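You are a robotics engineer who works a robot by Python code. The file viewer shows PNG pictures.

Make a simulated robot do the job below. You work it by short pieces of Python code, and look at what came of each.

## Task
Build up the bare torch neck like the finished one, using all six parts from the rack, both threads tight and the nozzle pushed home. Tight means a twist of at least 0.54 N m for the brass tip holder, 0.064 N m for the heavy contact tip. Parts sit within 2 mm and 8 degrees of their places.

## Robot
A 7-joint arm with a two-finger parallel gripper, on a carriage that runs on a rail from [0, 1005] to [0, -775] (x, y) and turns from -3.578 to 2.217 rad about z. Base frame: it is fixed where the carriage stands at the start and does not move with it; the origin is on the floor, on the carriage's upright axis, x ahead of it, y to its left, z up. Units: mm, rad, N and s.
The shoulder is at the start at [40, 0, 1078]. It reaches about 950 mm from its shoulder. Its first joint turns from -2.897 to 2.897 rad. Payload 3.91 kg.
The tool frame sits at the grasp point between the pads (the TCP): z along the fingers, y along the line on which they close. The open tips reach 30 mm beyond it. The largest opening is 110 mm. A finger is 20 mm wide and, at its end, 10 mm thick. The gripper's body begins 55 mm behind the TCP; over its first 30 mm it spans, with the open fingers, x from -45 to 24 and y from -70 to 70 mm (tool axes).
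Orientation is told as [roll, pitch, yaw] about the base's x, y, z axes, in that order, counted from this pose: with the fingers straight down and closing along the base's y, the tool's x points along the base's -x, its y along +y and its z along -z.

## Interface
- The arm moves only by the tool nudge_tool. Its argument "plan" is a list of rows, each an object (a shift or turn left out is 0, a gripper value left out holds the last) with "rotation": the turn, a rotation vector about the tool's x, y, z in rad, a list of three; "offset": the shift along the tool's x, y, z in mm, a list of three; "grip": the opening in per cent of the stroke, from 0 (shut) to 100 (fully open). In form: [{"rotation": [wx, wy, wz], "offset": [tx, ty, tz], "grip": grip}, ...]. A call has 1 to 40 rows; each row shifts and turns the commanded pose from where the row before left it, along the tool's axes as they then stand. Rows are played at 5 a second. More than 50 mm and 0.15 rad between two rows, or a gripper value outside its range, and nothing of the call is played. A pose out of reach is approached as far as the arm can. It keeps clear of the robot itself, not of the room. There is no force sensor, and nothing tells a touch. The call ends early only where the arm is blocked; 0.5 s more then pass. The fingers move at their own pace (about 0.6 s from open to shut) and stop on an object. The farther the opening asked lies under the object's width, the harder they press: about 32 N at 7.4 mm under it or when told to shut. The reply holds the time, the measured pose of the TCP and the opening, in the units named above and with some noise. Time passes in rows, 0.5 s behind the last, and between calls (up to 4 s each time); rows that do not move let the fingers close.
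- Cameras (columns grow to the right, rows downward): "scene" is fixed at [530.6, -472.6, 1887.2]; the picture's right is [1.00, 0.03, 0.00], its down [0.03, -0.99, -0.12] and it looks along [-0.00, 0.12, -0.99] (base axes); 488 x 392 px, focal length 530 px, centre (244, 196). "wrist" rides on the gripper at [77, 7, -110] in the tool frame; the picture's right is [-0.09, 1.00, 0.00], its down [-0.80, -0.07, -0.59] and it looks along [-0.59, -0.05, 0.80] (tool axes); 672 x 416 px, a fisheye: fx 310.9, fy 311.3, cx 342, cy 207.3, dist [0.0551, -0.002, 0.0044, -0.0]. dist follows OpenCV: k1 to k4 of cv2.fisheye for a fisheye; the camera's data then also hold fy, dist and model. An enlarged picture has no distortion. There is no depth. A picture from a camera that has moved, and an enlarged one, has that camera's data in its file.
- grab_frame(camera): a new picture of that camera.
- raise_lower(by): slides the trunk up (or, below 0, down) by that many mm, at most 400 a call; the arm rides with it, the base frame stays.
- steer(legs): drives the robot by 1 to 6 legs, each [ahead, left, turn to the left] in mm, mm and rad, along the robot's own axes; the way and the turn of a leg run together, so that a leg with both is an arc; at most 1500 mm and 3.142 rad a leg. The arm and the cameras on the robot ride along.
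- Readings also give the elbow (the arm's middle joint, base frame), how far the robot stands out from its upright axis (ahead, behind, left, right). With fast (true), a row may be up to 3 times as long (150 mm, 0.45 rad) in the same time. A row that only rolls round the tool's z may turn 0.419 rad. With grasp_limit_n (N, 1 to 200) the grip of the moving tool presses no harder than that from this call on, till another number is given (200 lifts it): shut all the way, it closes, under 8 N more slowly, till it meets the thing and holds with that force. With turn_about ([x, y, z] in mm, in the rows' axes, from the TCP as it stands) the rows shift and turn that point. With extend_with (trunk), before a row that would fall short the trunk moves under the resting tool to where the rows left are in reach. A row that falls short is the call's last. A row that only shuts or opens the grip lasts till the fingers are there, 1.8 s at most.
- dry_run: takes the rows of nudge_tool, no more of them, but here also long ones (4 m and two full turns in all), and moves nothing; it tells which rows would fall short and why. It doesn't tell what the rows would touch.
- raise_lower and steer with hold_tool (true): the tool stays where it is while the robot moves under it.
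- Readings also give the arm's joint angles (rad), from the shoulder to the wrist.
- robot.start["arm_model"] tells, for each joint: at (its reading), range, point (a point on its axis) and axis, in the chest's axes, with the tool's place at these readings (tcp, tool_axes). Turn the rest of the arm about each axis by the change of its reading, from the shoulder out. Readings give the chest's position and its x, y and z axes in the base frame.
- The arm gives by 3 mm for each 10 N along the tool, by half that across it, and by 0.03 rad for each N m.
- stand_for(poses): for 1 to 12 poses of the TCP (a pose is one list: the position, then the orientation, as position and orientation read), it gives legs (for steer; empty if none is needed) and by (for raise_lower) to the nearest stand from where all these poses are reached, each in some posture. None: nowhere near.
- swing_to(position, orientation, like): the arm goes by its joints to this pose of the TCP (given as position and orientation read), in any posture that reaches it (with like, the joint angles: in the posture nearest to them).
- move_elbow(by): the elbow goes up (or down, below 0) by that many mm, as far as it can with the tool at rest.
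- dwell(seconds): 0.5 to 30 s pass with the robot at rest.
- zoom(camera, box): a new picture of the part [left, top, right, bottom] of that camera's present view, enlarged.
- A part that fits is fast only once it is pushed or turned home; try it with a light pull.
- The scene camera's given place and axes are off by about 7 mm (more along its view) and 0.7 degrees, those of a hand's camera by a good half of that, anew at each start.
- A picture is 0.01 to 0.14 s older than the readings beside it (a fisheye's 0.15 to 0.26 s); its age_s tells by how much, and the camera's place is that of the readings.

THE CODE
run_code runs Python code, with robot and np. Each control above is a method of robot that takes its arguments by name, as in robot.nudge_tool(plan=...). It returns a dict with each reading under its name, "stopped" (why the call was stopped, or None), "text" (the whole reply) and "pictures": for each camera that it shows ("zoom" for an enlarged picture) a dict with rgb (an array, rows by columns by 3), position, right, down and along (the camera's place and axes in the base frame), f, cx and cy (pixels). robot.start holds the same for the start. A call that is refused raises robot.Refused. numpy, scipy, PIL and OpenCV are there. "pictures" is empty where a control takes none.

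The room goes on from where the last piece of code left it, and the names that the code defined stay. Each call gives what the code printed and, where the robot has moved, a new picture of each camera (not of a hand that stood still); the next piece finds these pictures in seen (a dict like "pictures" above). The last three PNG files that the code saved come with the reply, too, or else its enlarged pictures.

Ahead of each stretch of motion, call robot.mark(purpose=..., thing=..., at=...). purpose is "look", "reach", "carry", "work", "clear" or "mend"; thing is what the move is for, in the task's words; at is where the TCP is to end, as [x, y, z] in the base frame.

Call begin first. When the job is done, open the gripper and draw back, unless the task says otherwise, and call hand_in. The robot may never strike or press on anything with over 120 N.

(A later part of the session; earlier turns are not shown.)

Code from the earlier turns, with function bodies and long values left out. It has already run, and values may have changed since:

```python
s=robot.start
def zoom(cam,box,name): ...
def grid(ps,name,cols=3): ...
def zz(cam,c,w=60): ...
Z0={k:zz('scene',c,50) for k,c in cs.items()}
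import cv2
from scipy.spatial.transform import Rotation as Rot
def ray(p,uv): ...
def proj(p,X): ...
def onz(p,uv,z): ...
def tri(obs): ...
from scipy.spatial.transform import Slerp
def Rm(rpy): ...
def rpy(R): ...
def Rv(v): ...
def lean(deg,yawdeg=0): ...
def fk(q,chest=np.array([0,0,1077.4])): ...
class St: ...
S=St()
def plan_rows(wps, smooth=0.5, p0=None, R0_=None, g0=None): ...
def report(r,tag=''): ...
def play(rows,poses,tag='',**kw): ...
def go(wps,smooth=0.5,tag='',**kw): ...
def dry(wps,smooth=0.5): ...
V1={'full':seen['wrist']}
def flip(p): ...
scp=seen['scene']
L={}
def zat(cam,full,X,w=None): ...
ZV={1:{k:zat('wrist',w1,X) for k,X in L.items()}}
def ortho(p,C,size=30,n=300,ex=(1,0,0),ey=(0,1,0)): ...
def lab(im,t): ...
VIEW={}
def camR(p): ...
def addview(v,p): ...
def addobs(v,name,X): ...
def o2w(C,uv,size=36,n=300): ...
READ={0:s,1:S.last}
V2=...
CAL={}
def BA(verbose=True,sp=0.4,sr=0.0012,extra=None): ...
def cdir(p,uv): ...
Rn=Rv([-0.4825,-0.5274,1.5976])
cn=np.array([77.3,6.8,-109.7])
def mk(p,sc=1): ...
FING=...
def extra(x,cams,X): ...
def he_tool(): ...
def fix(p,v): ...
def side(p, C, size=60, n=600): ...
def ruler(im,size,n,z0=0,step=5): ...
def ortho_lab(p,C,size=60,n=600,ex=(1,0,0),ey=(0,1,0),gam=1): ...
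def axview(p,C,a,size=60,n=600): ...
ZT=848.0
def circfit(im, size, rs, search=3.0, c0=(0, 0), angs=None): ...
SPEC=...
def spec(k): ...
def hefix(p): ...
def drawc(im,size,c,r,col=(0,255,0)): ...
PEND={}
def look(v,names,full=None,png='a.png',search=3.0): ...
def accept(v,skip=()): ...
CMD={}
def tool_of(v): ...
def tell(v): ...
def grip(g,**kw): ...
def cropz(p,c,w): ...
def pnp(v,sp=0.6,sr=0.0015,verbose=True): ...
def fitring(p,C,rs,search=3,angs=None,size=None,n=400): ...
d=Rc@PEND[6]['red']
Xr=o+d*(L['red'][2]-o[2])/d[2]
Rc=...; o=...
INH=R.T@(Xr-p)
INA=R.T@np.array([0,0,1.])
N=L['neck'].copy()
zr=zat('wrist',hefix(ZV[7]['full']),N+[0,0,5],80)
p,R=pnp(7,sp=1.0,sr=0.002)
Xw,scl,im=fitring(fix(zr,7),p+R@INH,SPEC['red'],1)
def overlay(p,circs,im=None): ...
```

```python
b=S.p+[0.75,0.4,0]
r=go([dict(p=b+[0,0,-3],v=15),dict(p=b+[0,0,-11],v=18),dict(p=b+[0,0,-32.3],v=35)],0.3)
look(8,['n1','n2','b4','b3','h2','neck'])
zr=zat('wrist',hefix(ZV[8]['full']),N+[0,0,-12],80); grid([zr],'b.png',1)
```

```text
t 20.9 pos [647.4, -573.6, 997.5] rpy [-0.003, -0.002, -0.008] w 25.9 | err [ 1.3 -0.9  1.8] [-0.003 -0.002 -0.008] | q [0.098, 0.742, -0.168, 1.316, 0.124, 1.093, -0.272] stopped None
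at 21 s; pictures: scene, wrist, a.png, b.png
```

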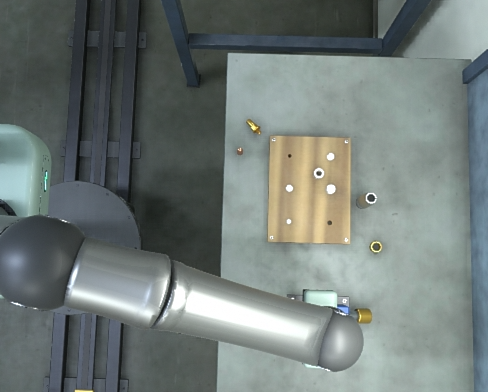

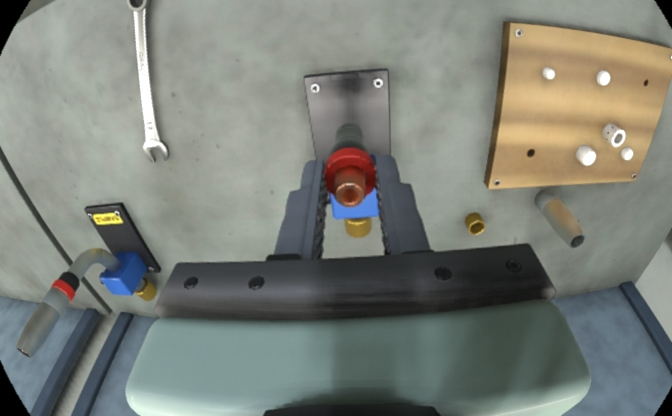

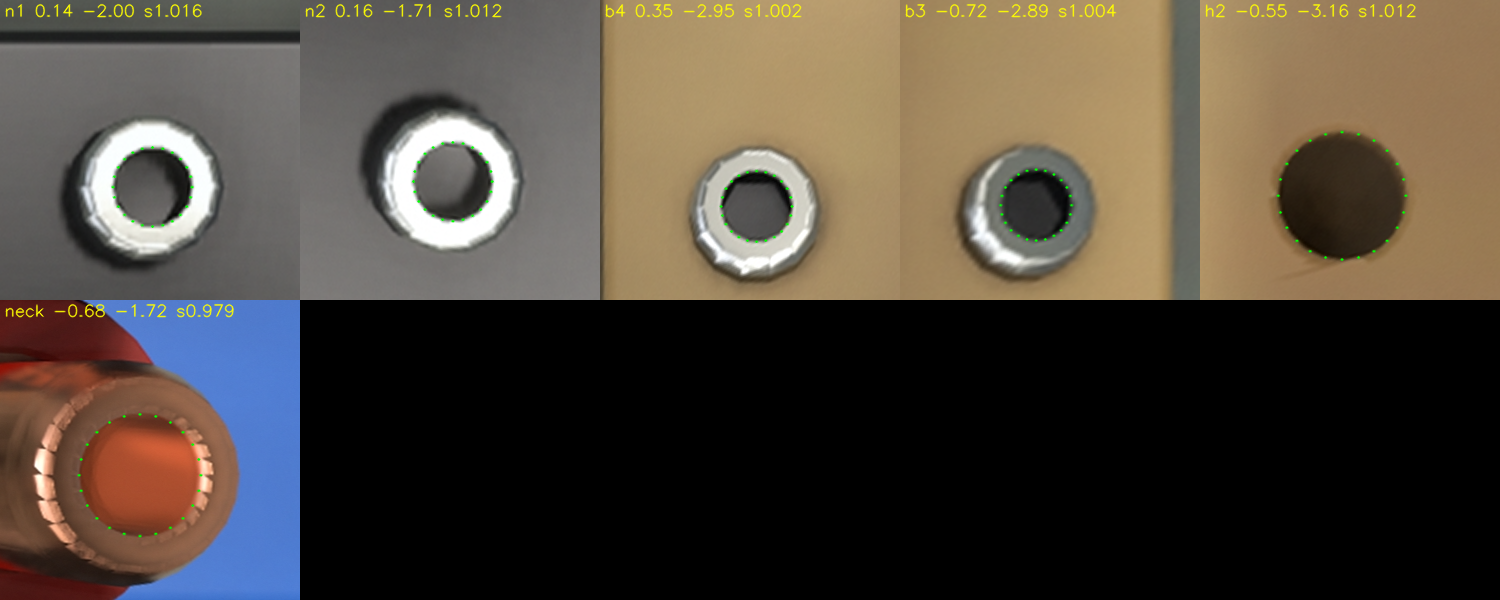

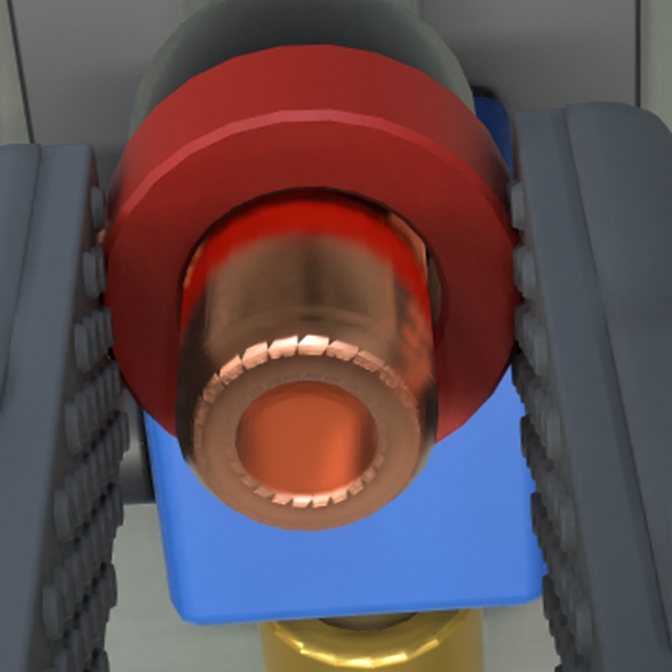

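```python
accept(8)
X=BA(verbose=False,sp=1.0,sr=0.0015,extra=extra); L.update({k:v.copy() for k,v in X.items()})
print(np.round(CAL['he'],4),{k:np.round(L[k],2) for k in('neck','ring','tip','white','nozzle')})
for v in (3,4,5,6,7,8): p,R=tell(v)
print('ring top',p+R@INH)
N=L['neck'].copy()
Rg=lean(15); Gs=np.array([L['ring'][0],L['ring'][1],ZT+1.5+1.0+2.5]); tcp_s=Gs-Rg@np.array([-1.5,0,30]); print(tcp_s)
pre=tcp_s-Rg@np.array([0,0,0])+[0,0,30]
wp=[dict(p=S.p+[0,0,45],v=110),dict(p=pre+[-25,-25,75],R=Rg,g=36),dict(p=pre+[0,0,22],v=150),dict(p=pre,v=70)]
dry(wp+[dict(p=tcp_s)])
```

```text
[-2.9181e+00 -2.7982e+00 -9.2412e+00 -1.7000e-03 -9.2000e-03 -7.2000e-03] {'neck': array([ 646.86, -574.7 ,  987.77]), 'ring': array([ 787.06, -443.92,  862.11]), 'tip': array([ 518.58, -264.03,  885.  ]), 'white': array([ 672.89, -305.46,  876.97]), 'nozzle': array([ 763.17, -356.61,  921.89])}
view 3 true tcp [ 518.91 -336.33  933.18] true-cmd [ 2.11 -1.08 -1.82] [-0.0064  0.0067 -0.0065] | read-cmd [ 1.7 -0.8 -0.4] [-0.008  0.004 -0.006]
view 4 true tcp [ 518.11 -338.63  888.36] true-cmd [ 3.54 -4.53  7.76] [-0.0152 -0.0019 -0.0089] | read-cmd [ 2.2 -4.1  9.6] [-0.014 -0.002 -0.006]
view 5 true tcp [ 528.79 -345.43  900.5 ] true-cmd [ 0.99 -1.43 -1.5 ] [-0.0039  0.0017 -0.006 ] | read-cmd [ 2.2 -1.4 -0.9] [-0.003  0.    -0.008]
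view 6 true tcp [ 528.81 -343.13  880.2 ] true-cmd [ 1.21 -1.33 -0.9 ] [-0.0034  0.0012 -0.0058] | read-cmd [ 2.1 -1.7  0.1] [-0.003  0.    -0.008]
view 7 true tcp [ 646.08 -575.08 1027.84] true-cmd [ 0.77 -2.02 -0.16] [-0.0042 -0.0007 -0.0057] | read-cmd [ 1.3 -2.4  0.9] [-0.003  0.    -0.008]
view 8 true tcp [ 646.78 -574.14  996.18] true-cmd [ 0.73 -1.47  0.48] [-0.005  -0.     -0.0058] | read-cmd [ 1.3 -0.9  1.8] [-0.003 -0.002 -0.008]
ring top [ 646.56462817 -574.26697764  972.76483013]
[ 777.84235327 -443.91929434  881.58954622]
13 every row is in reach
at 21 s; pictures: scene, wrist
```

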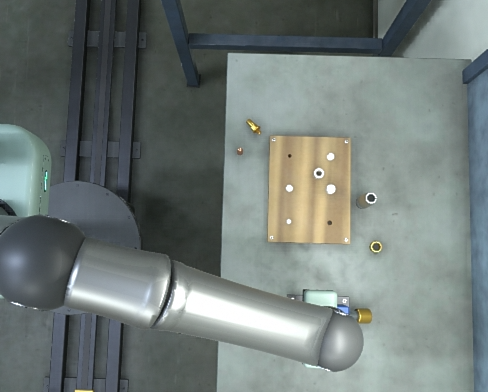

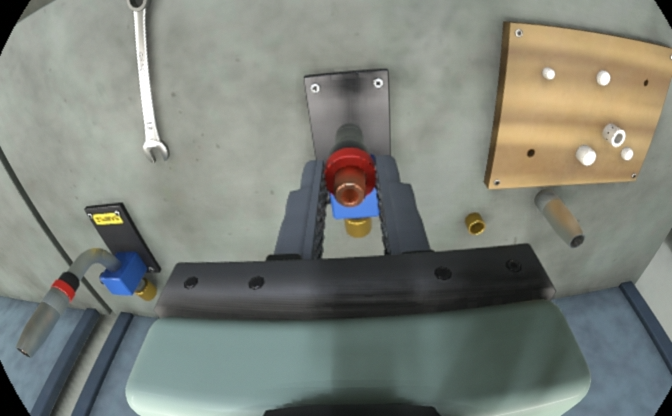

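```python
robot.mark(purpose='clear',thing='red insulating ring',at=[646.3,-573.6,1040.0])
grip(36)
robot.mark(purpose='reach',thing='brass sleeve',at=[float(x) for x in tcp_s])
r=go(wp,0.6)
look(9,['ring','b3','b2','h2','n3','n1','n2','b4','white'])
c,Rt=he_tool(); f9=ZV[9]['full']
def toolcam(p):
    q=dict(p); c,Rt=he_tool(); q['position']=c; q['right'],q['down'],q['along']=Rt.T; return q
w=r['width']
FC2=[zz('wrist',proj(toolcam(f9),[9.3,sy*(w/2+1),30]),40) for sy in(-1,1)]
grid([mk(p) for p in FC2],'b.png',2)
```

```text
grip t 21.4 pos [647.9, -574.0, 994.8] rpy [-0.003, 0.0, -0.008] w 40.0 | err [ 1.8 -1.3 -0.9] [-0.003  0.    -0.008] | q [0.098, 0.742, -0.168, 1.318, 0.124, 1.091, -0.272] stopped None
 t 24.3 pos [779.8, -444.9, 911.9] rpy [-0.007, -0.255, 0.002] w 40.0 | err [ 2.  -1.   0.3] [-0.0068  0.0068  0.0002] | q [-0.07, 1.054, -0.136, 0.977, 0.143, 0.862, -0.061] stopped None
at 24 s; pictures: scene, wrist, a.png, b.png
```

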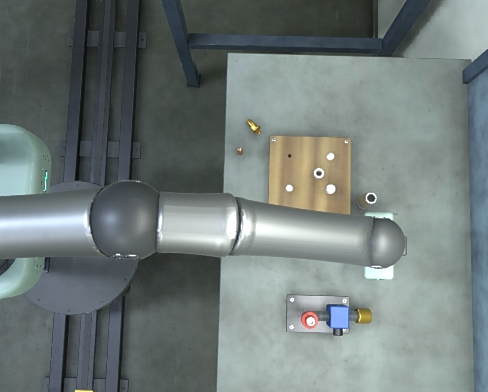

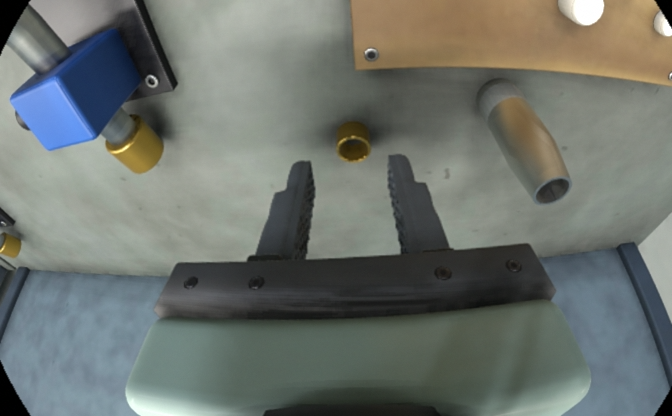

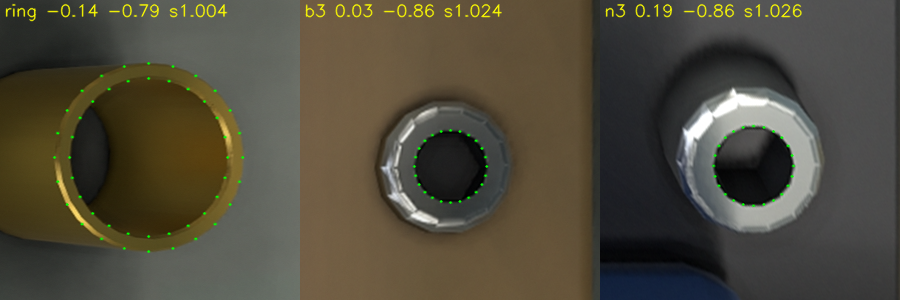

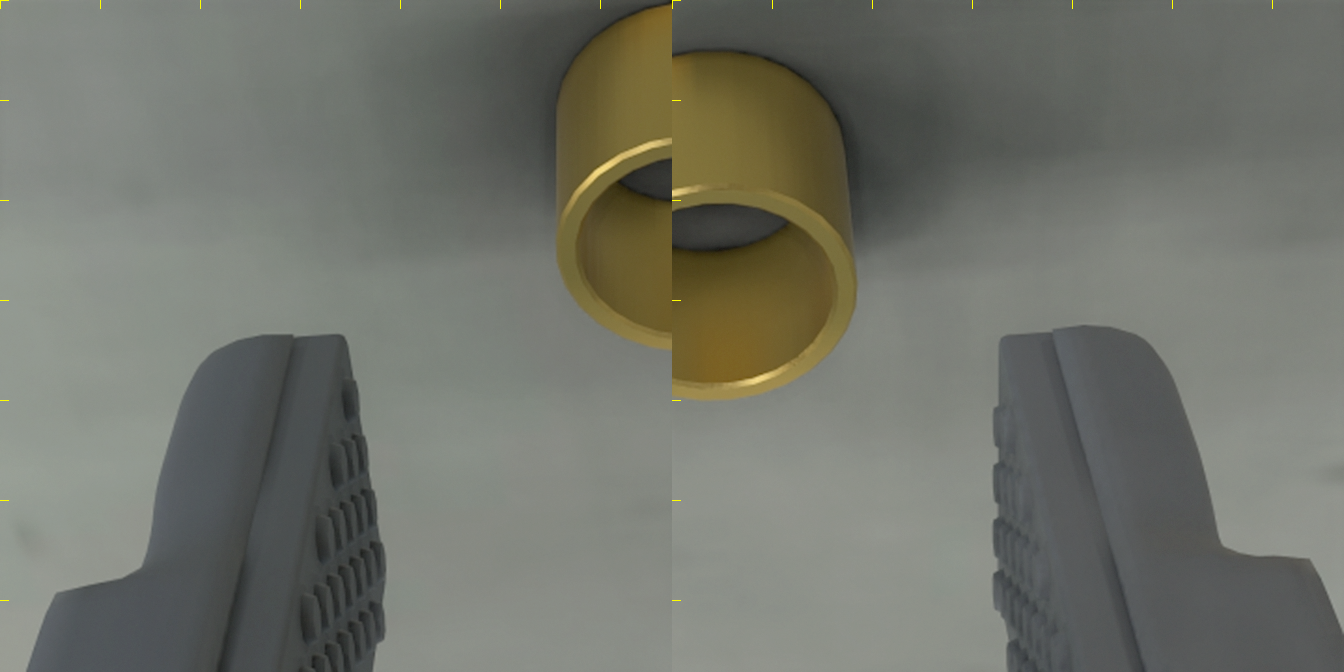

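```python
c,Rt=he_tool(); P2=[]
for p_,uv in [(FC2[0],(344,335)),(FC2[1],(329,337))]:
    d=Rt@cdir(p_,uv); P2.append(c+d*(30-c[2])/d[2])
P1=[c+(Rt@d)*(30-c[2])/(Rt@d)[2] for d,_,_ in FING]
print(np.round(P2,2),np.round(P1,2))
w2_=P2[1][1]-P2[0][1]; w1_=P1[2][1]-P1[0][1]; k=(110-39.6)/(w1_-w2_); dl=(k*w1_-110)/2; print(k,dl)
look(9,['ring','b3','n3','nozzle'])
```

```text
[[  9.4  -20.58  30.  ]
 [  9.36  20.68  30.  ]] [[  9.31 -55.19  30.  ]
 [ -9.33 -55.16  30.  ]
 [  9.25  55.24  30.  ]
 [ -9.35  55.14  30.  ]]
1.0178423712771367 1.1982938810871246
at 24 s; pictures: a.png
```

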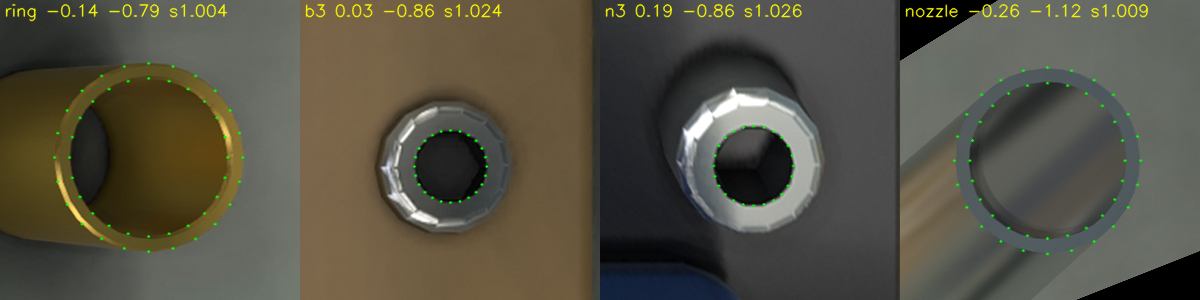

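```python
accept(9)
def extra(x,cams,X):
    c=cn+Rn@x[:3]; R=Rn@Rv(x[3:6]); P=[]
    for d,sx,sy in FING:
        d=R@d; P.append(c+d*(30-c[2])/d[2])
    P=np.array(P); hw=56.1
    return [(P[0,0]+P[1,0])/2/0.1,(P[2,0]+P[3,0])/2/0.1,(P[0,1]+hw)/0.1,(P[1,1]+hw)/0.1,(P[2,1]-hw)/0.1,(P[3,1]-hw)/0.1]
X=BA(verbose=True,sp=1.0,sr=0.0015,extra=extra); L.update({k:v.copy() for k,v in X.items()})
print(he_tool()[0])
for v in (3,4,5,6,7,8,9): p,R=tell(v)
N=L['neck'].copy()
zs=ZV[9]['ring']; grid([side(fix(zs,9),L['ring']-[0,0,10],40),side(fix(ZV[5]['red'],5),np.array([528.2,-343.2,L['red0'][2]-8]),50)],'a.png',2)
```

```text
cost 30.378378074222827 he [-2.94770e+00 -2.52290e+00 -1.20273e+01 -1.70000e-03 -9.30000e-03
 -7.20000e-03] sd [0.2167 0.2129 0.1627 0.0012 0.0011 0.0008] scene [ 1.6116e+00  4.7090e-01 -4.1554e+00 -2.5000e-03 -1.5000e-03  1.1000e-03]
 view 1 [-4.737e-01  5.279e-01  6.255e-01 -7.000e-04  1.000e-03  6.000e-04]
 view 0 [ 1.0008e+00  7.8700e-02 -3.7050e-01 -7.0000e-04 -1.0000e-03  7.0000e-04]
 view 2 [ 6.0500e-02 -1.5821e+00 -2.2280e-01 -1.1000e-03 -9.0000e-04 -8.0000e-04]
 view 3 [ 5.043e-01 -8.327e-01 -7.708e-01 -6.000e-04  2.000e-04 -8.000e-04]
 view 4 [-3.937e-01 -5.172e-01 -8.030e-01  6.000e-04  5.000e-04 -6.000e-04]
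 view 5 [-1.5494e+00  3.3220e-01  1.5000e-03  1.1000e-03  7.0000e-04  4.0000e-04]
 view 6 [ 3.025e-01  1.835e-01  8.588e-01 -0.000e+00 -2.000e-04  0.000e+00]
 view 7 [ 5.449e-01  2.538e-01 -9.249e-01 -2.000e-04 -3.000e-04  3.000e-04]
 view 8 [-4.065e-01  5.826e-01  1.137e+00  6.000e-04  0.000e+00 -4.000e-04]
 view 9 [ 1.567e-01  6.571e-01  4.156e-01  7.000e-04 -3.000e-04 -4.000e-04]
b1 [ 583.27 -237.63  864.23] [0.51 0.52 0.58] [('S', 0.08), (1, 0.05), (2, 0.05), (3, 0.04), (5, 0.02), (7, 0.04)]
b2 [ 727.3  -237.88  864.22] [0.69 0.58 0.59] [('S', 0.04), (1, 0.02), (2, 0.08)]
b3 [ 727.23 -431.85  864.23] [0.64 0.43 0.58] [('S', 0.12), (1, 0.03), (2, 0.04), (7, 0.03), (8, 0.01), (9, 0.01)]
b4 [ 583.13 -431.67  864.22] [0.45 0.38 0.58] [('S', 0.06), (1, 0.15), (2, 0.11), (3, 0.03), (5, 0.06), (7, 0.02), (8, 0.02)]
h1 [ 615.27 -269.73  863.12] [0.53 0.49 0.6 ] [('S', 0.03), (1, 0.02), (2, 0.05)]
h2 [ 695.2  -399.85  863.12] [0.59 0.43 0.6 ] [('S', 0.06), (1, 0.08), (2, 0.03), (7, 0.01), (8, 0.01)]
n1 [ 625.06 -548.84  859.97] [0.51 0.45 0.6 ] [('S', 0.07), (1, 0.03), (2, 0.06), (3, 0.06), (4, 0.03), (5, 0.01), (6, 0.05), (7, 0.01), (8, 0.02)]
n2 [ 625.02 -600.89  859.98] [0.53 0.51 0.61] [('S', 0.06), (1, 0.06), (2, 0.02), (3, 0.07), (4, 0.05), (5, 0.03), (6, 0.05), (7, 0.02), (8, 0.02)]
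n3 [ 725.14 -549.03  859.97] [0.67 0.5  0.61] [('S', 0.11), (1, 0.02), (9, 0.03)]
neck [ 645.19 -574.68  989.97] [0.55 0.48 0.48] [('S', 0.01), (1, 0.02), (2, 0.01), (8, 0.01)]
nozzle [ 761.49 -356.66  924.08] [0.69 0.47 0.56] [('S', 0.04), (1, 0.0), (2, 0.03), (9, 0.01)]
red0 [ 515.13 -335.21  858.6 ] [0.44 0.41 0.63] [('S', 0.02), (1, 0.12), (2, 0.22), (0, 0.5), (3, 0.04)]
ring [ 785.32 -443.94  864.34] [0.75 0.47 0.66] [('S', 0.13), (1, 0.06), (2, 0.03), (9, 0.03)]
tip [ 516.95 -264.07  887.21] [0.46 0.48 0.59] [('S', 0.03), (1, 0.06), (2, 0.13), (0, 0.45), (3, 0.02), (4, 0.0), (5, 0.02), (6, 0.01)]
white [ 671.22 -305.52  879.19] [0.58 0.47 0.6 ] [('S', 0.06), (1, 0.04), (2, 0.05), (7, 0.05)]
[  86.71375872    4.68041199 -117.8608427 ]
view 3 true tcp [ 518.71 -336.45  932.95] true-cmd [ 1.91 -1.2  -2.05] [-0.0064  0.0068 -0.0065] | read-cmd [ 1.7 -0.8 -0.4] [-0.008  0.004 -0.006]
view 4 true tcp [ 517.93 -338.78  888.16] true-cmd [ 3.36 -4.68  7.56] [-0.0153 -0.0018 -0.0089] | read-cmd [ 2.2 -4.1  9.6] [-0.014 -0.002 -0.006]
view 5 true tcp [ 528.6  -345.55  900.29] true-cmd [ 0.8  -1.55 -1.71] [-0.0039  0.0018 -0.006 ] | read-cmd [ 2.2 -1.4 -0.9] [-0.003  0.    -0.008]
view 6 true tcp [ 528.63 -343.25  879.99] true-cmd [ 1.03 -1.45 -1.11] [-0.0035  0.0012 -0.0058] | read-cmd [ 2.1 -1.7  0.1] [-0.003  0.    -0.008]
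view 7 true tcp [ 645.87 -575.15 1027.65] true-cmd [ 0.56 -2.08 -0.35] [-0.0043 -0.0005 -0.0057] | read-cmd [ 1.3 -2.4  0.9] [-0.003  0.    -0.008]
view 8 true tcp [ 646.55 -574.22  995.98] true-cmd [ 0.5  -1.55  0.28] [-0.005  -0.     -0.0059] | read-cmd [ 1.3 -0.9  1.8] [-0.003 -0.002 -0.008]
view 9 true tcp [ 779.36 -446.25  910.64] true-cmd [ 1.52 -2.33 -0.95] [-0.0044  0.0064 -0.0003] | read-cmd [ 2.  -1.   0.3] [-0.0068  0.0068  0.0002]
at 24 s; pictures: a.png
```

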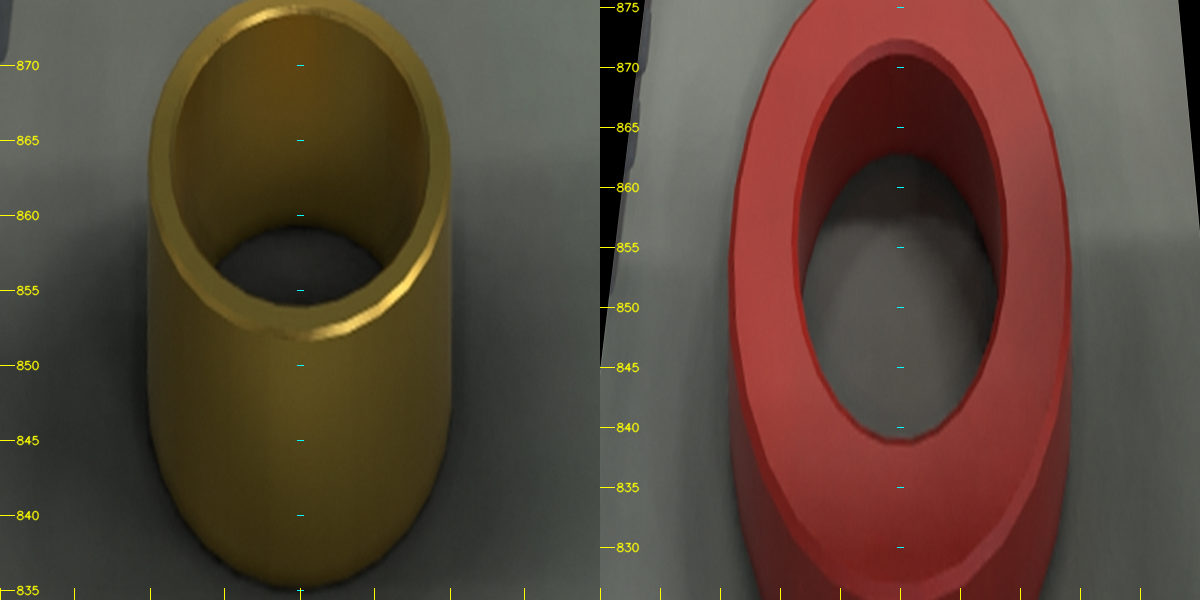

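```python
ZT=848.6
def err(v):
    p,R=tool_of(v); return p-CMD[v][0], R@CMD[v][1].T
p,R=tool_of(9); e,_=err(9)
tgt=np.array([L['ring'][0],L['ring'][1],852.4])-R@np.array([1.5,0,30]); print(tgt,tgt-p)
b=tgt-e
r=go([dict(p=b+[0,0,15],v=60),dict(p=b,v=45)],0.4)
if r['position'][2]-S.p[2]<2.5:
    grip(8)
    look(10,['ring','b3','n3','nozzle'])
```

```text
[ 779.19597248 -443.81368922  881.8054775 ] [ -0.16856968   2.43894587 -28.83404193]
 t 25.7 pos [778.7, -444.6, 881.5] rpy [-0.007, -0.256, 0.002] w 40.0 | err [ 1.  -3.1 -1.3] [-0.0068  0.0058  0.0002] | q [-0.072, 1.091, -0.131, 0.988, 0.145, 0.815, -0.059] stopped None
grip t 26.5 pos [778.7, -445.1, 881.2] rpy [-0.007, -0.256, 0.002] w 18.7 | err [ 1.  -3.6 -1.6] [-0.0068  0.0058  0.0002] | q [-0.072, 1.091, -0.131, 0.988, 0.145, 0.815, -0.059] stopped None
at 27 s; pictures: scene, wrist, a.png
```

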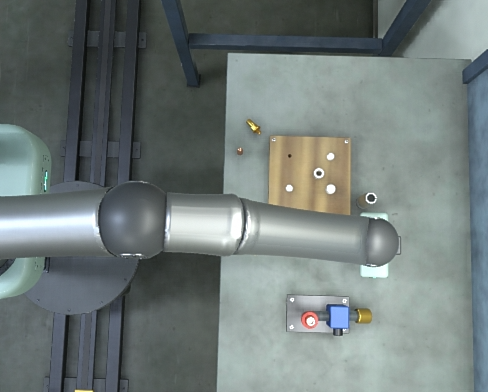

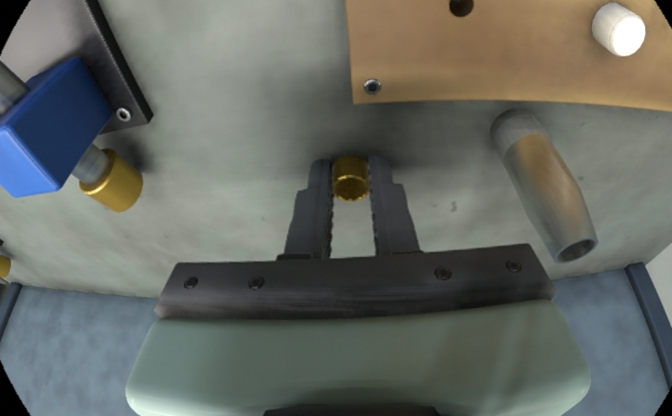

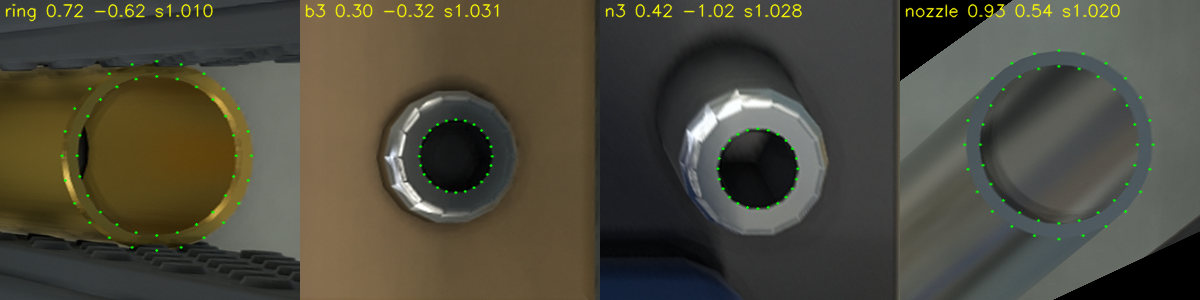

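```python
def inhand(v,k,skip=()):
    global INH,INA
    accept(v,skip=(k,)+tuple(skip)); p,R=pnp(v,sp=1.0,sr=0.0015)
    o,Rc=CAL['cams'][v]; d=Rc@PEND[v][k]; Xr=o+d*(L[k][2]-o[2])/d[2]
    INH=R.T@(Xr-p); INA=R.T@np.array([0,0,1.]); print('moved by',np.round(Xr-L[k],2),'in tool',np.round(INH,2),np.round(INA,3)); return p,R
p,R=inhand(10,'ring')
HS=15.7
hov=N+[0,0,5+HS]-R@INH-np.array([0.7,-2.0,-0.5]); print(hov)
robot.mark(purpose='carry',thing='brass sleeve',at=[float(x) for x in hov-[0,0,21]])
r=go([dict(p=S.p+[-10,-5,90],v=170),dict(p=hov+[35,35,26]),dict(p=hov+[0,0,24],v=120),dict(p=hov,v=70)],0.6)
look(11,['n1','n2','b4','b3','h2','white','nozzle'])
zr=zat('wrist',hefix(ZV[11]['full']),N+[0,0,5],80); grid([zr],'b.png',1)
```

```text
pnp [ 7.800e-03  3.114e-01 -5.587e-01  8.000e-04  1.000e-04 -6.000e-04] [('b3', 0.01), ('n3', 0.01), ('nozzle', 0.0)]
view 10 true tcp [ 778.86 -444.17  880.68] true-cmd [ 1.18 -2.69 -2.07] [-0.0038  0.0071  0.0005] | read-cmd [ 1.  -3.6 -1.6] [-0.0068  0.0058  0.0002]
moved by [ 0.08 -0.27  0.  ] in tool [-2.220e+00  1.000e-02  1.747e+01] [-0.252 -0.004 -0.968]
[ 637.94332751 -572.63714752 1027.52094056]
 t 29.5 pos [639.4, -574.4, 1027.3] rpy [-0.007, -0.256, 0.002] w 18.7 | err [ 1.5 -1.8 -0.2] [-0.0068  0.0058  0.0002] | q [0.117, 0.564, -0.147, 1.557, 0.187, 0.784, -0.347] stopped None
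at 30 s; pictures: scene, wrist, a.png, b.png
```

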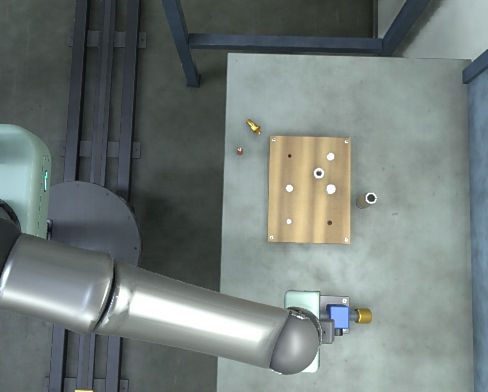

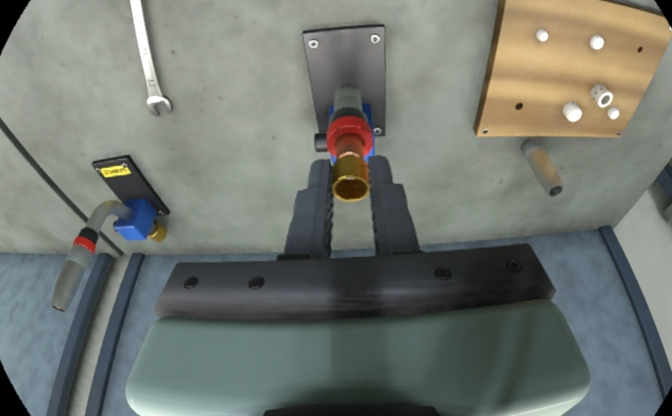

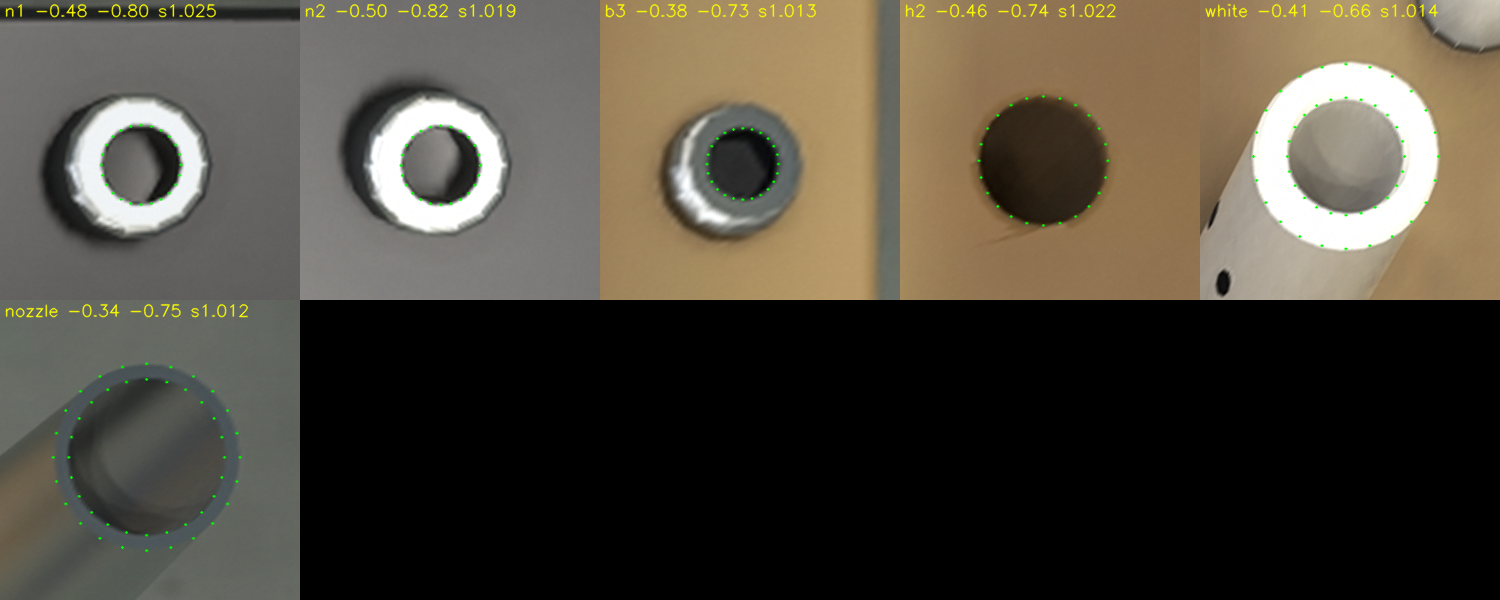

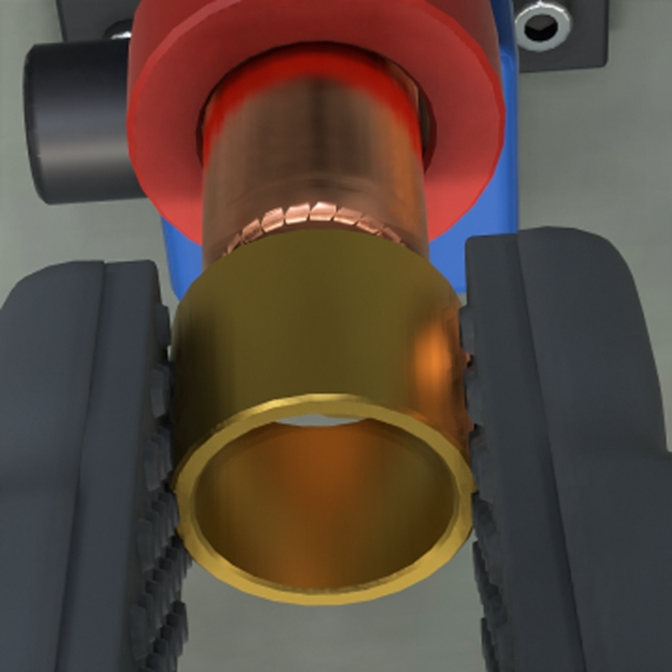

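```python
accept(11); p,R=pnp(11,sp=1.0,sr=0.0015)
top=p+R@INH; a=R@INA
Xw,scl,im=fitring(fix(zr,11),top,SPEC['ring'],1); print('pred',top,'fit',Xw,scl,'axis',a,'neck',N)
grid([im,overlay(fix(zr,11),[(top-a*HS,10),(top,10),(N-[0,0,16],8),(N-[0,0,16],13.9),(N-[0,0,2],8)])],'a.png',2)
```

```text
pnp [ 4.759e-01  7.577e-01 -2.008e-01  1.000e-04 -3.000e-04  3.000e-04] [('n1', 0.01), ('n2', 0.01), ('b3', 0.04), ('h2', 0.03), ('white', 0.02), ('nozzle', 0.03)]
view 11 true tcp [ 638.5  -574.82 1026.84] true-cmd [ 0.56 -2.18 -0.68] [-0.0046  0.0062  0.0001] | read-cmd [ 1.5 -1.8 -0.2] [-0.0068  0.0058  0.0002]
pred [ 645.06104335 -574.88088059 1010.49670038] fit [ 645.06658818 -574.86162064 1010.49670038] 1.006783844710125 axis [-8.65770662e-04  7.67537256e-04  9.99999331e-01] neck [ 645.1919028  -574.68133453  989.97367317]
at 30 s; pictures: a.png
```

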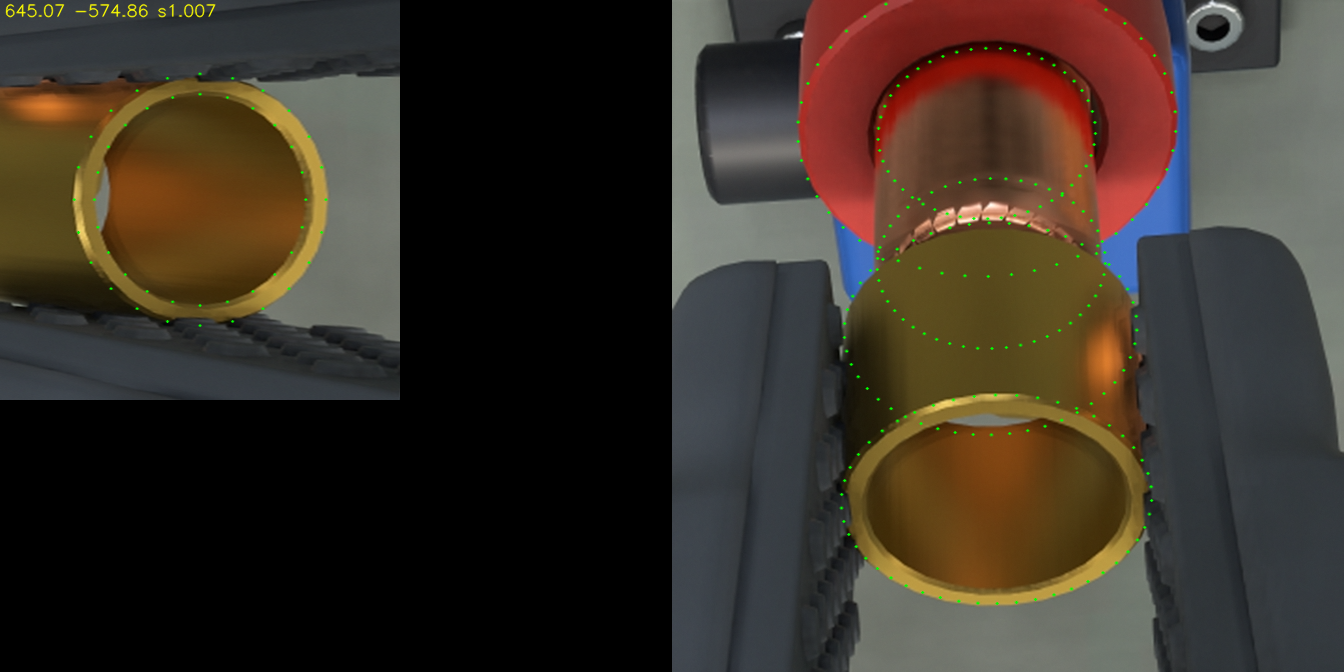

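```python
b=S.p+[0.12,0.15,0]
r=go([dict(p=b+[0,0,-9],v=20),dict(p=b+[0,0,-20.8],v=30)],0.3)
look(12,['n1','n2','b3','h2','neck','white'])
accept(12); p,R=pnp(12,sp=1.0,sr=0.0015); print('sleeve top',p+R@INH)
zr=zat('wrist',hefix(ZV[12]['full']),N+[0,0,-8],80); grid([zr],'b.png',1)
```

```text
t 31.0 pos [639.3, -574.9, 1006.4] rpy [-0.007, -0.256, 0.002] w 18.7 | err [ 1.2 -2.4 -0.3] [-0.0068  0.0058  0.0002] | q [0.122, 0.59, -0.14, 1.576, 0.194, 0.738, -0.356] stopped None
pnp [-9.459e-01  2.828e-01 -7.390e-02 -6.000e-04 -1.200e-03  1.000e-04] [('n1', 0.06), ('n2', 0.05), ('b3', 0.03), ('h2', 0.02), ('neck', 0.08), ('white', 0.09)]
view 12 true tcp [ 638.94 -574.66 1005.95] true-cmd [ 0.87 -2.17 -0.77] [-0.0055  0.0056 -0.0007] | read-cmd [ 1.2 -2.4 -0.3] [-0.0068  0.0058  0.0002]
sleeve top [ 645.50932846 -574.73882853  989.61403947]
at 31 s; pictures: scene, wrist, a.png, b.png
```

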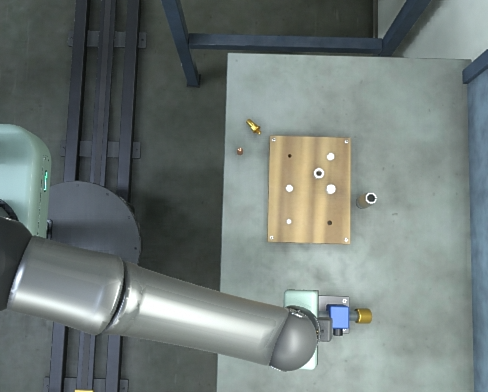

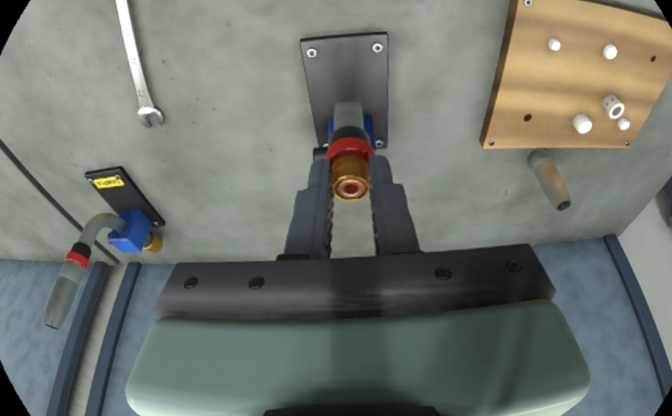

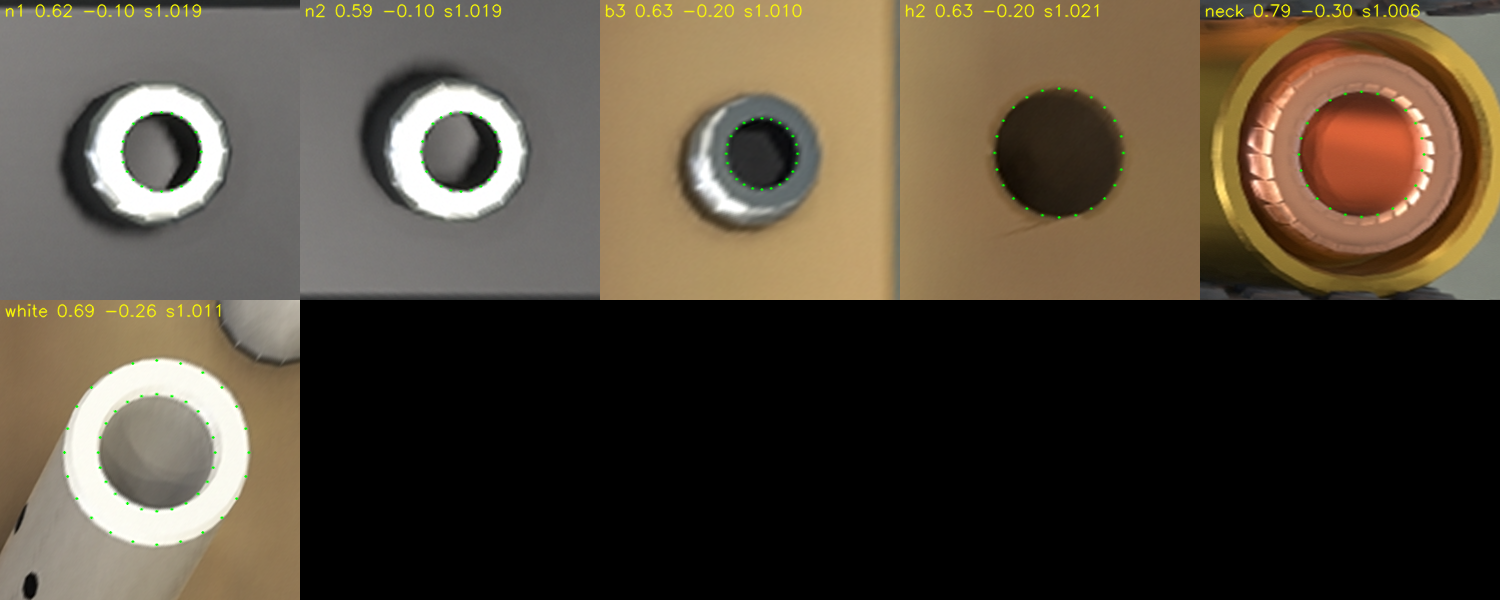

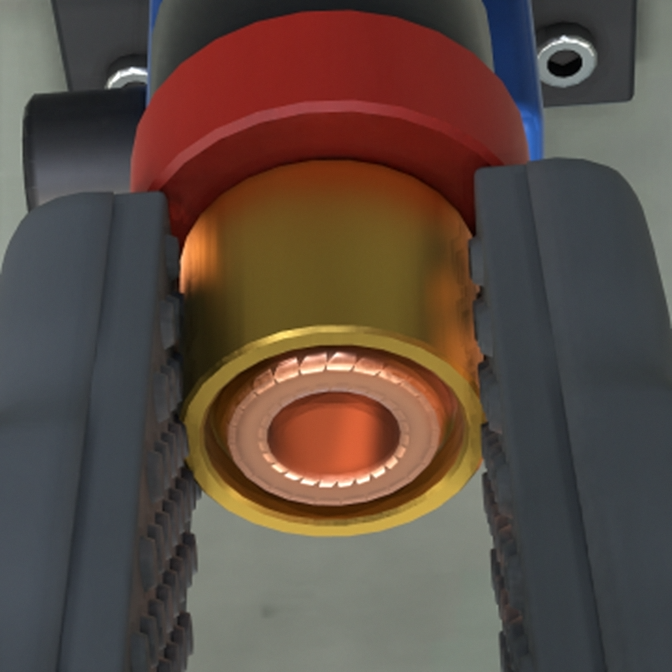

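```python
hs=fix(Z0['holder'],'S'); h1=fix(V1['holder'],1); h2=fix(V2['holder'],2)
Xe=tri([(hs,(187,134)),(h1,(671-(1594-1344),671-415))])[0]; Xt=tri([(hs,(303,261)),(h1,(671-(1797-1344),671-196)),(h2,(671-(1795-1344),671-(881-672)))])[0]
print(Xe,Xt)
def hcirc(C,a): return [(C+a*s_,r_,a) for s_,r_ in [(-19,4.5),(-18,5.5),(-2,5.5),(7,9.5),(9,9.5),(17.5,4),(19,2.9)]]
az=np.arctan2(*(Xt-Xe)[1::-1]); el=np.radians(9.3)
aH=np.array([np.cos(az)*np.cos(el),np.sin(az)*np.cos(el),np.sin(el)]); CH=(Xe+Xt)/2; print(CH,np.degrees(az))
grid([overlay(p_,hcirc(CH,aH)) for p_ in (h1,fix(zat('scene',fix(scp,'S'),CH,40),'S'))],'a.png',2)
def holder_grasp(CH,aH,alpha=55,s0=-12.4):
    az=np.arctan2(aH[1],aH[0]); Rg=lean(-alpha,np.degrees(az)+180)
    foot=CH+aH*s0; nrm=np.array([0,0,1.])-aH*aH[2]; nrm/=np.linalg.norm(nrm)
    corner=foot-nrm*(foot[2]-(ZT+1.3))/nrm[2]
    return corner-Rg@np.array([-9.5,0,30]),Rg
tg,Rg=holder_grasp(CH,aH); print(tg,np.round(Rg,2),Rg.T@aH)
pre=tg+[0,0,28]
Rmid=Slerp([0,1],Rot.from_matrix([S.R,Rg]))([0.85]).as_matrix()[0]
wp=[dict(p=S.p+[0,0,40],v=110),dict(p=pre+[10,-20,70],R=Rmid,g=34),dict(p=pre+[0,0,18],R=Rg,v=150),dict(p=pre,v=70)]
dry(wp+[dict(p=tg)])
print(onz(fix(s['pictures']['wrist'],0),(604,126),850))
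```

```text
[ 531.32150136 -198.10530633  853.11329266] [ 555.77430799 -225.8679147   859.94608176]
[ 543.54790467 -211.98661051  856.52968721] -48.626980563099
[ 523.31920679 -189.01986376  874.88923751] [[ 0.38 -0.75  0.54]
 [-0.43 -0.66 -0.61]
 [ 0.82  0.   -0.57]] [ 6.98415285e-01 -1.21744807e-16  7.15692734e-01]
25 every row is in reach
[260.60859738 118.86978161 850.        ]
at 31 s; pictures: scene, wrist, a.png
```

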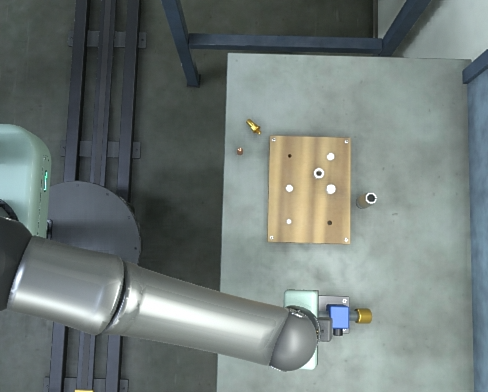

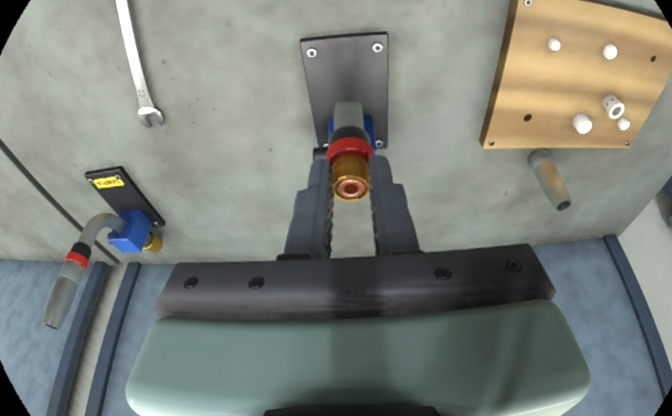

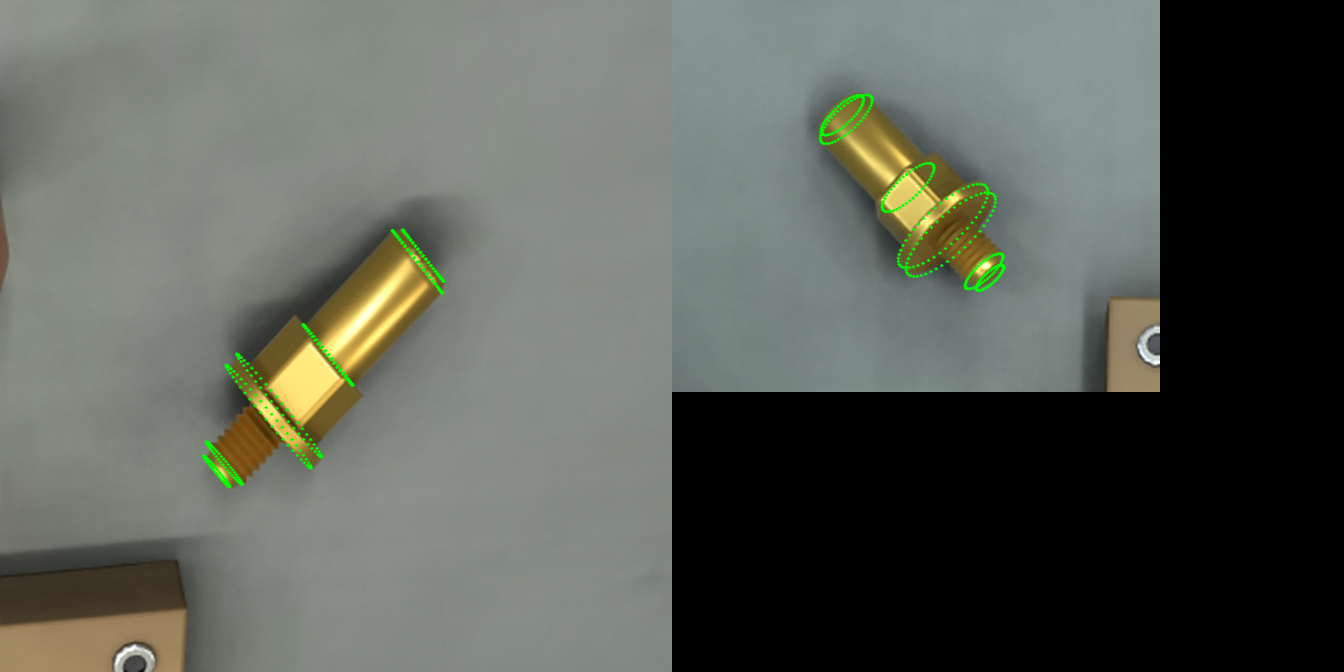

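```python
robot.mark(purpose='clear',thing='brass sleeve',at=[638.5,-574.7,1046.0])
grip(30)
robot.mark(purpose='reach',thing='brass tip holder',at=[float(x) for x in tg])
r=go(wp,0.6)
look(13,['tip','b1','b2','h1','white','b4'])
zh=zat('wrist',hefix(ZV[13]['full']),CH,80); grid([overlay(hefix(zh),hcirc(CH,aH))],'b.png',1)
```

```text
grip t 31.6 pos [639.3, -574.8, 1006.2] rpy [-0.005, -0.256, 0.002] w 32.9 | err [ 1.2 -2.3 -0.5] [-0.0048  0.0058  0.0007] | q [0.122, 0.59, -0.14, 1.576, 0.194, 0.738, -0.356] stopped None
 t 36.8 pos [527.6, -190.8, 902.2] rpy [0.0, 0.966, 2.289] w 36.9 | err [ 4.3 -1.8 -0.7] [-0.0046 -0.004  -0.0039] | q [-0.894, 0.857, -0.126, 1.714, -1.072, 1.049, -0.686] stopped None
at 37 s; pictures: scene, wrist, a.png, b.png
```

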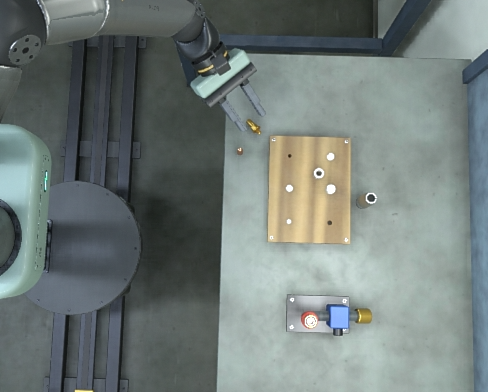

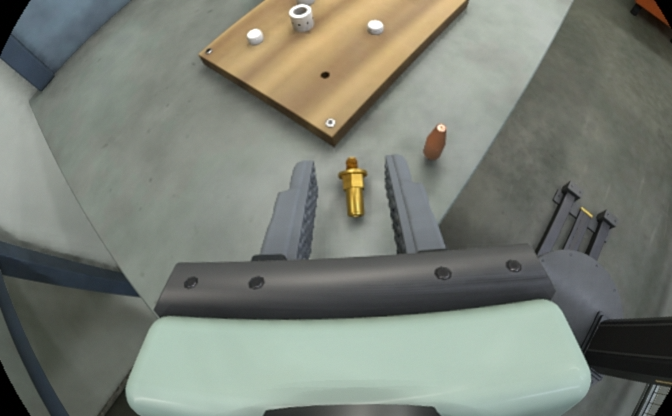

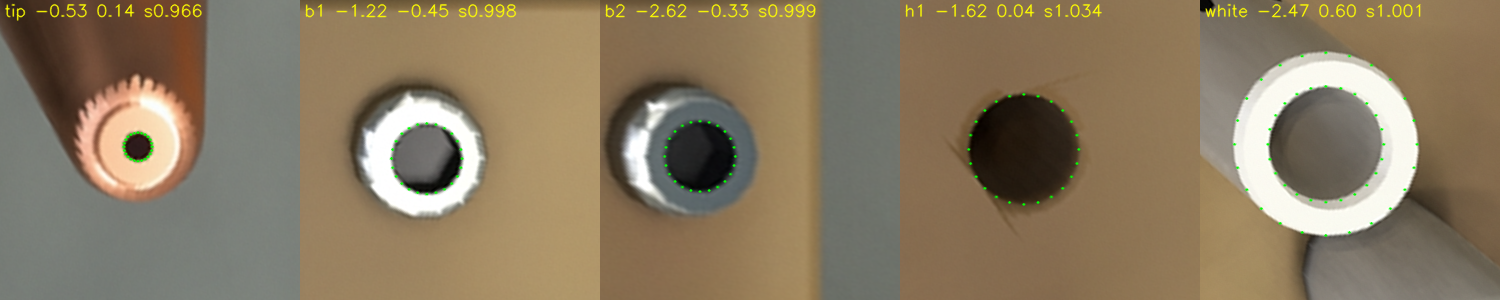

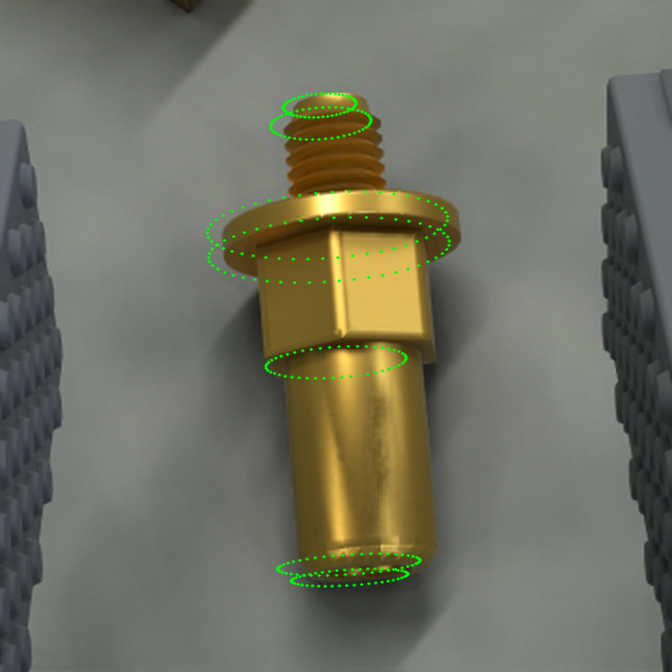

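```python
accept(13); p,R=pnp(13,sp=1.5,sr=0.002)
zsS=fix(zat('scene',fix(scp,'S'),CH,30),'S')
grid([overlay(fix(zh,13),hcirc(CH,aH)),axview(fix(zh,13),CH,aH,48,672),overlay(zsS,hcirc(CH,aH)),axview(fix(V1['holder'],1),CH,aH,48,672)],'a.png',2)
print(tg-p)
```

```text
pnp [ 3.6640e-01  1.5621e+00  1.9734e+00 -1.3000e-03  9.0000e-04 -5.0000e-04] [('tip', 0.03), ('b1', 0.07), ('b2', 0.07), ('h1', 0.04), ('white', 0.04)]
view 13 true tcp [ 525.45 -190.17  902.2 ] true-cmd [ 2.13 -1.15 -0.69] [-0.0081 -0.0033 -0.0039] | read-cmd [ 4.3 -1.8 -0.7] [-0.0046 -0.004  -0.0039]
[ -2.12786758   1.15299433 -27.30673043]
at 37 s; pictures: a.png
```

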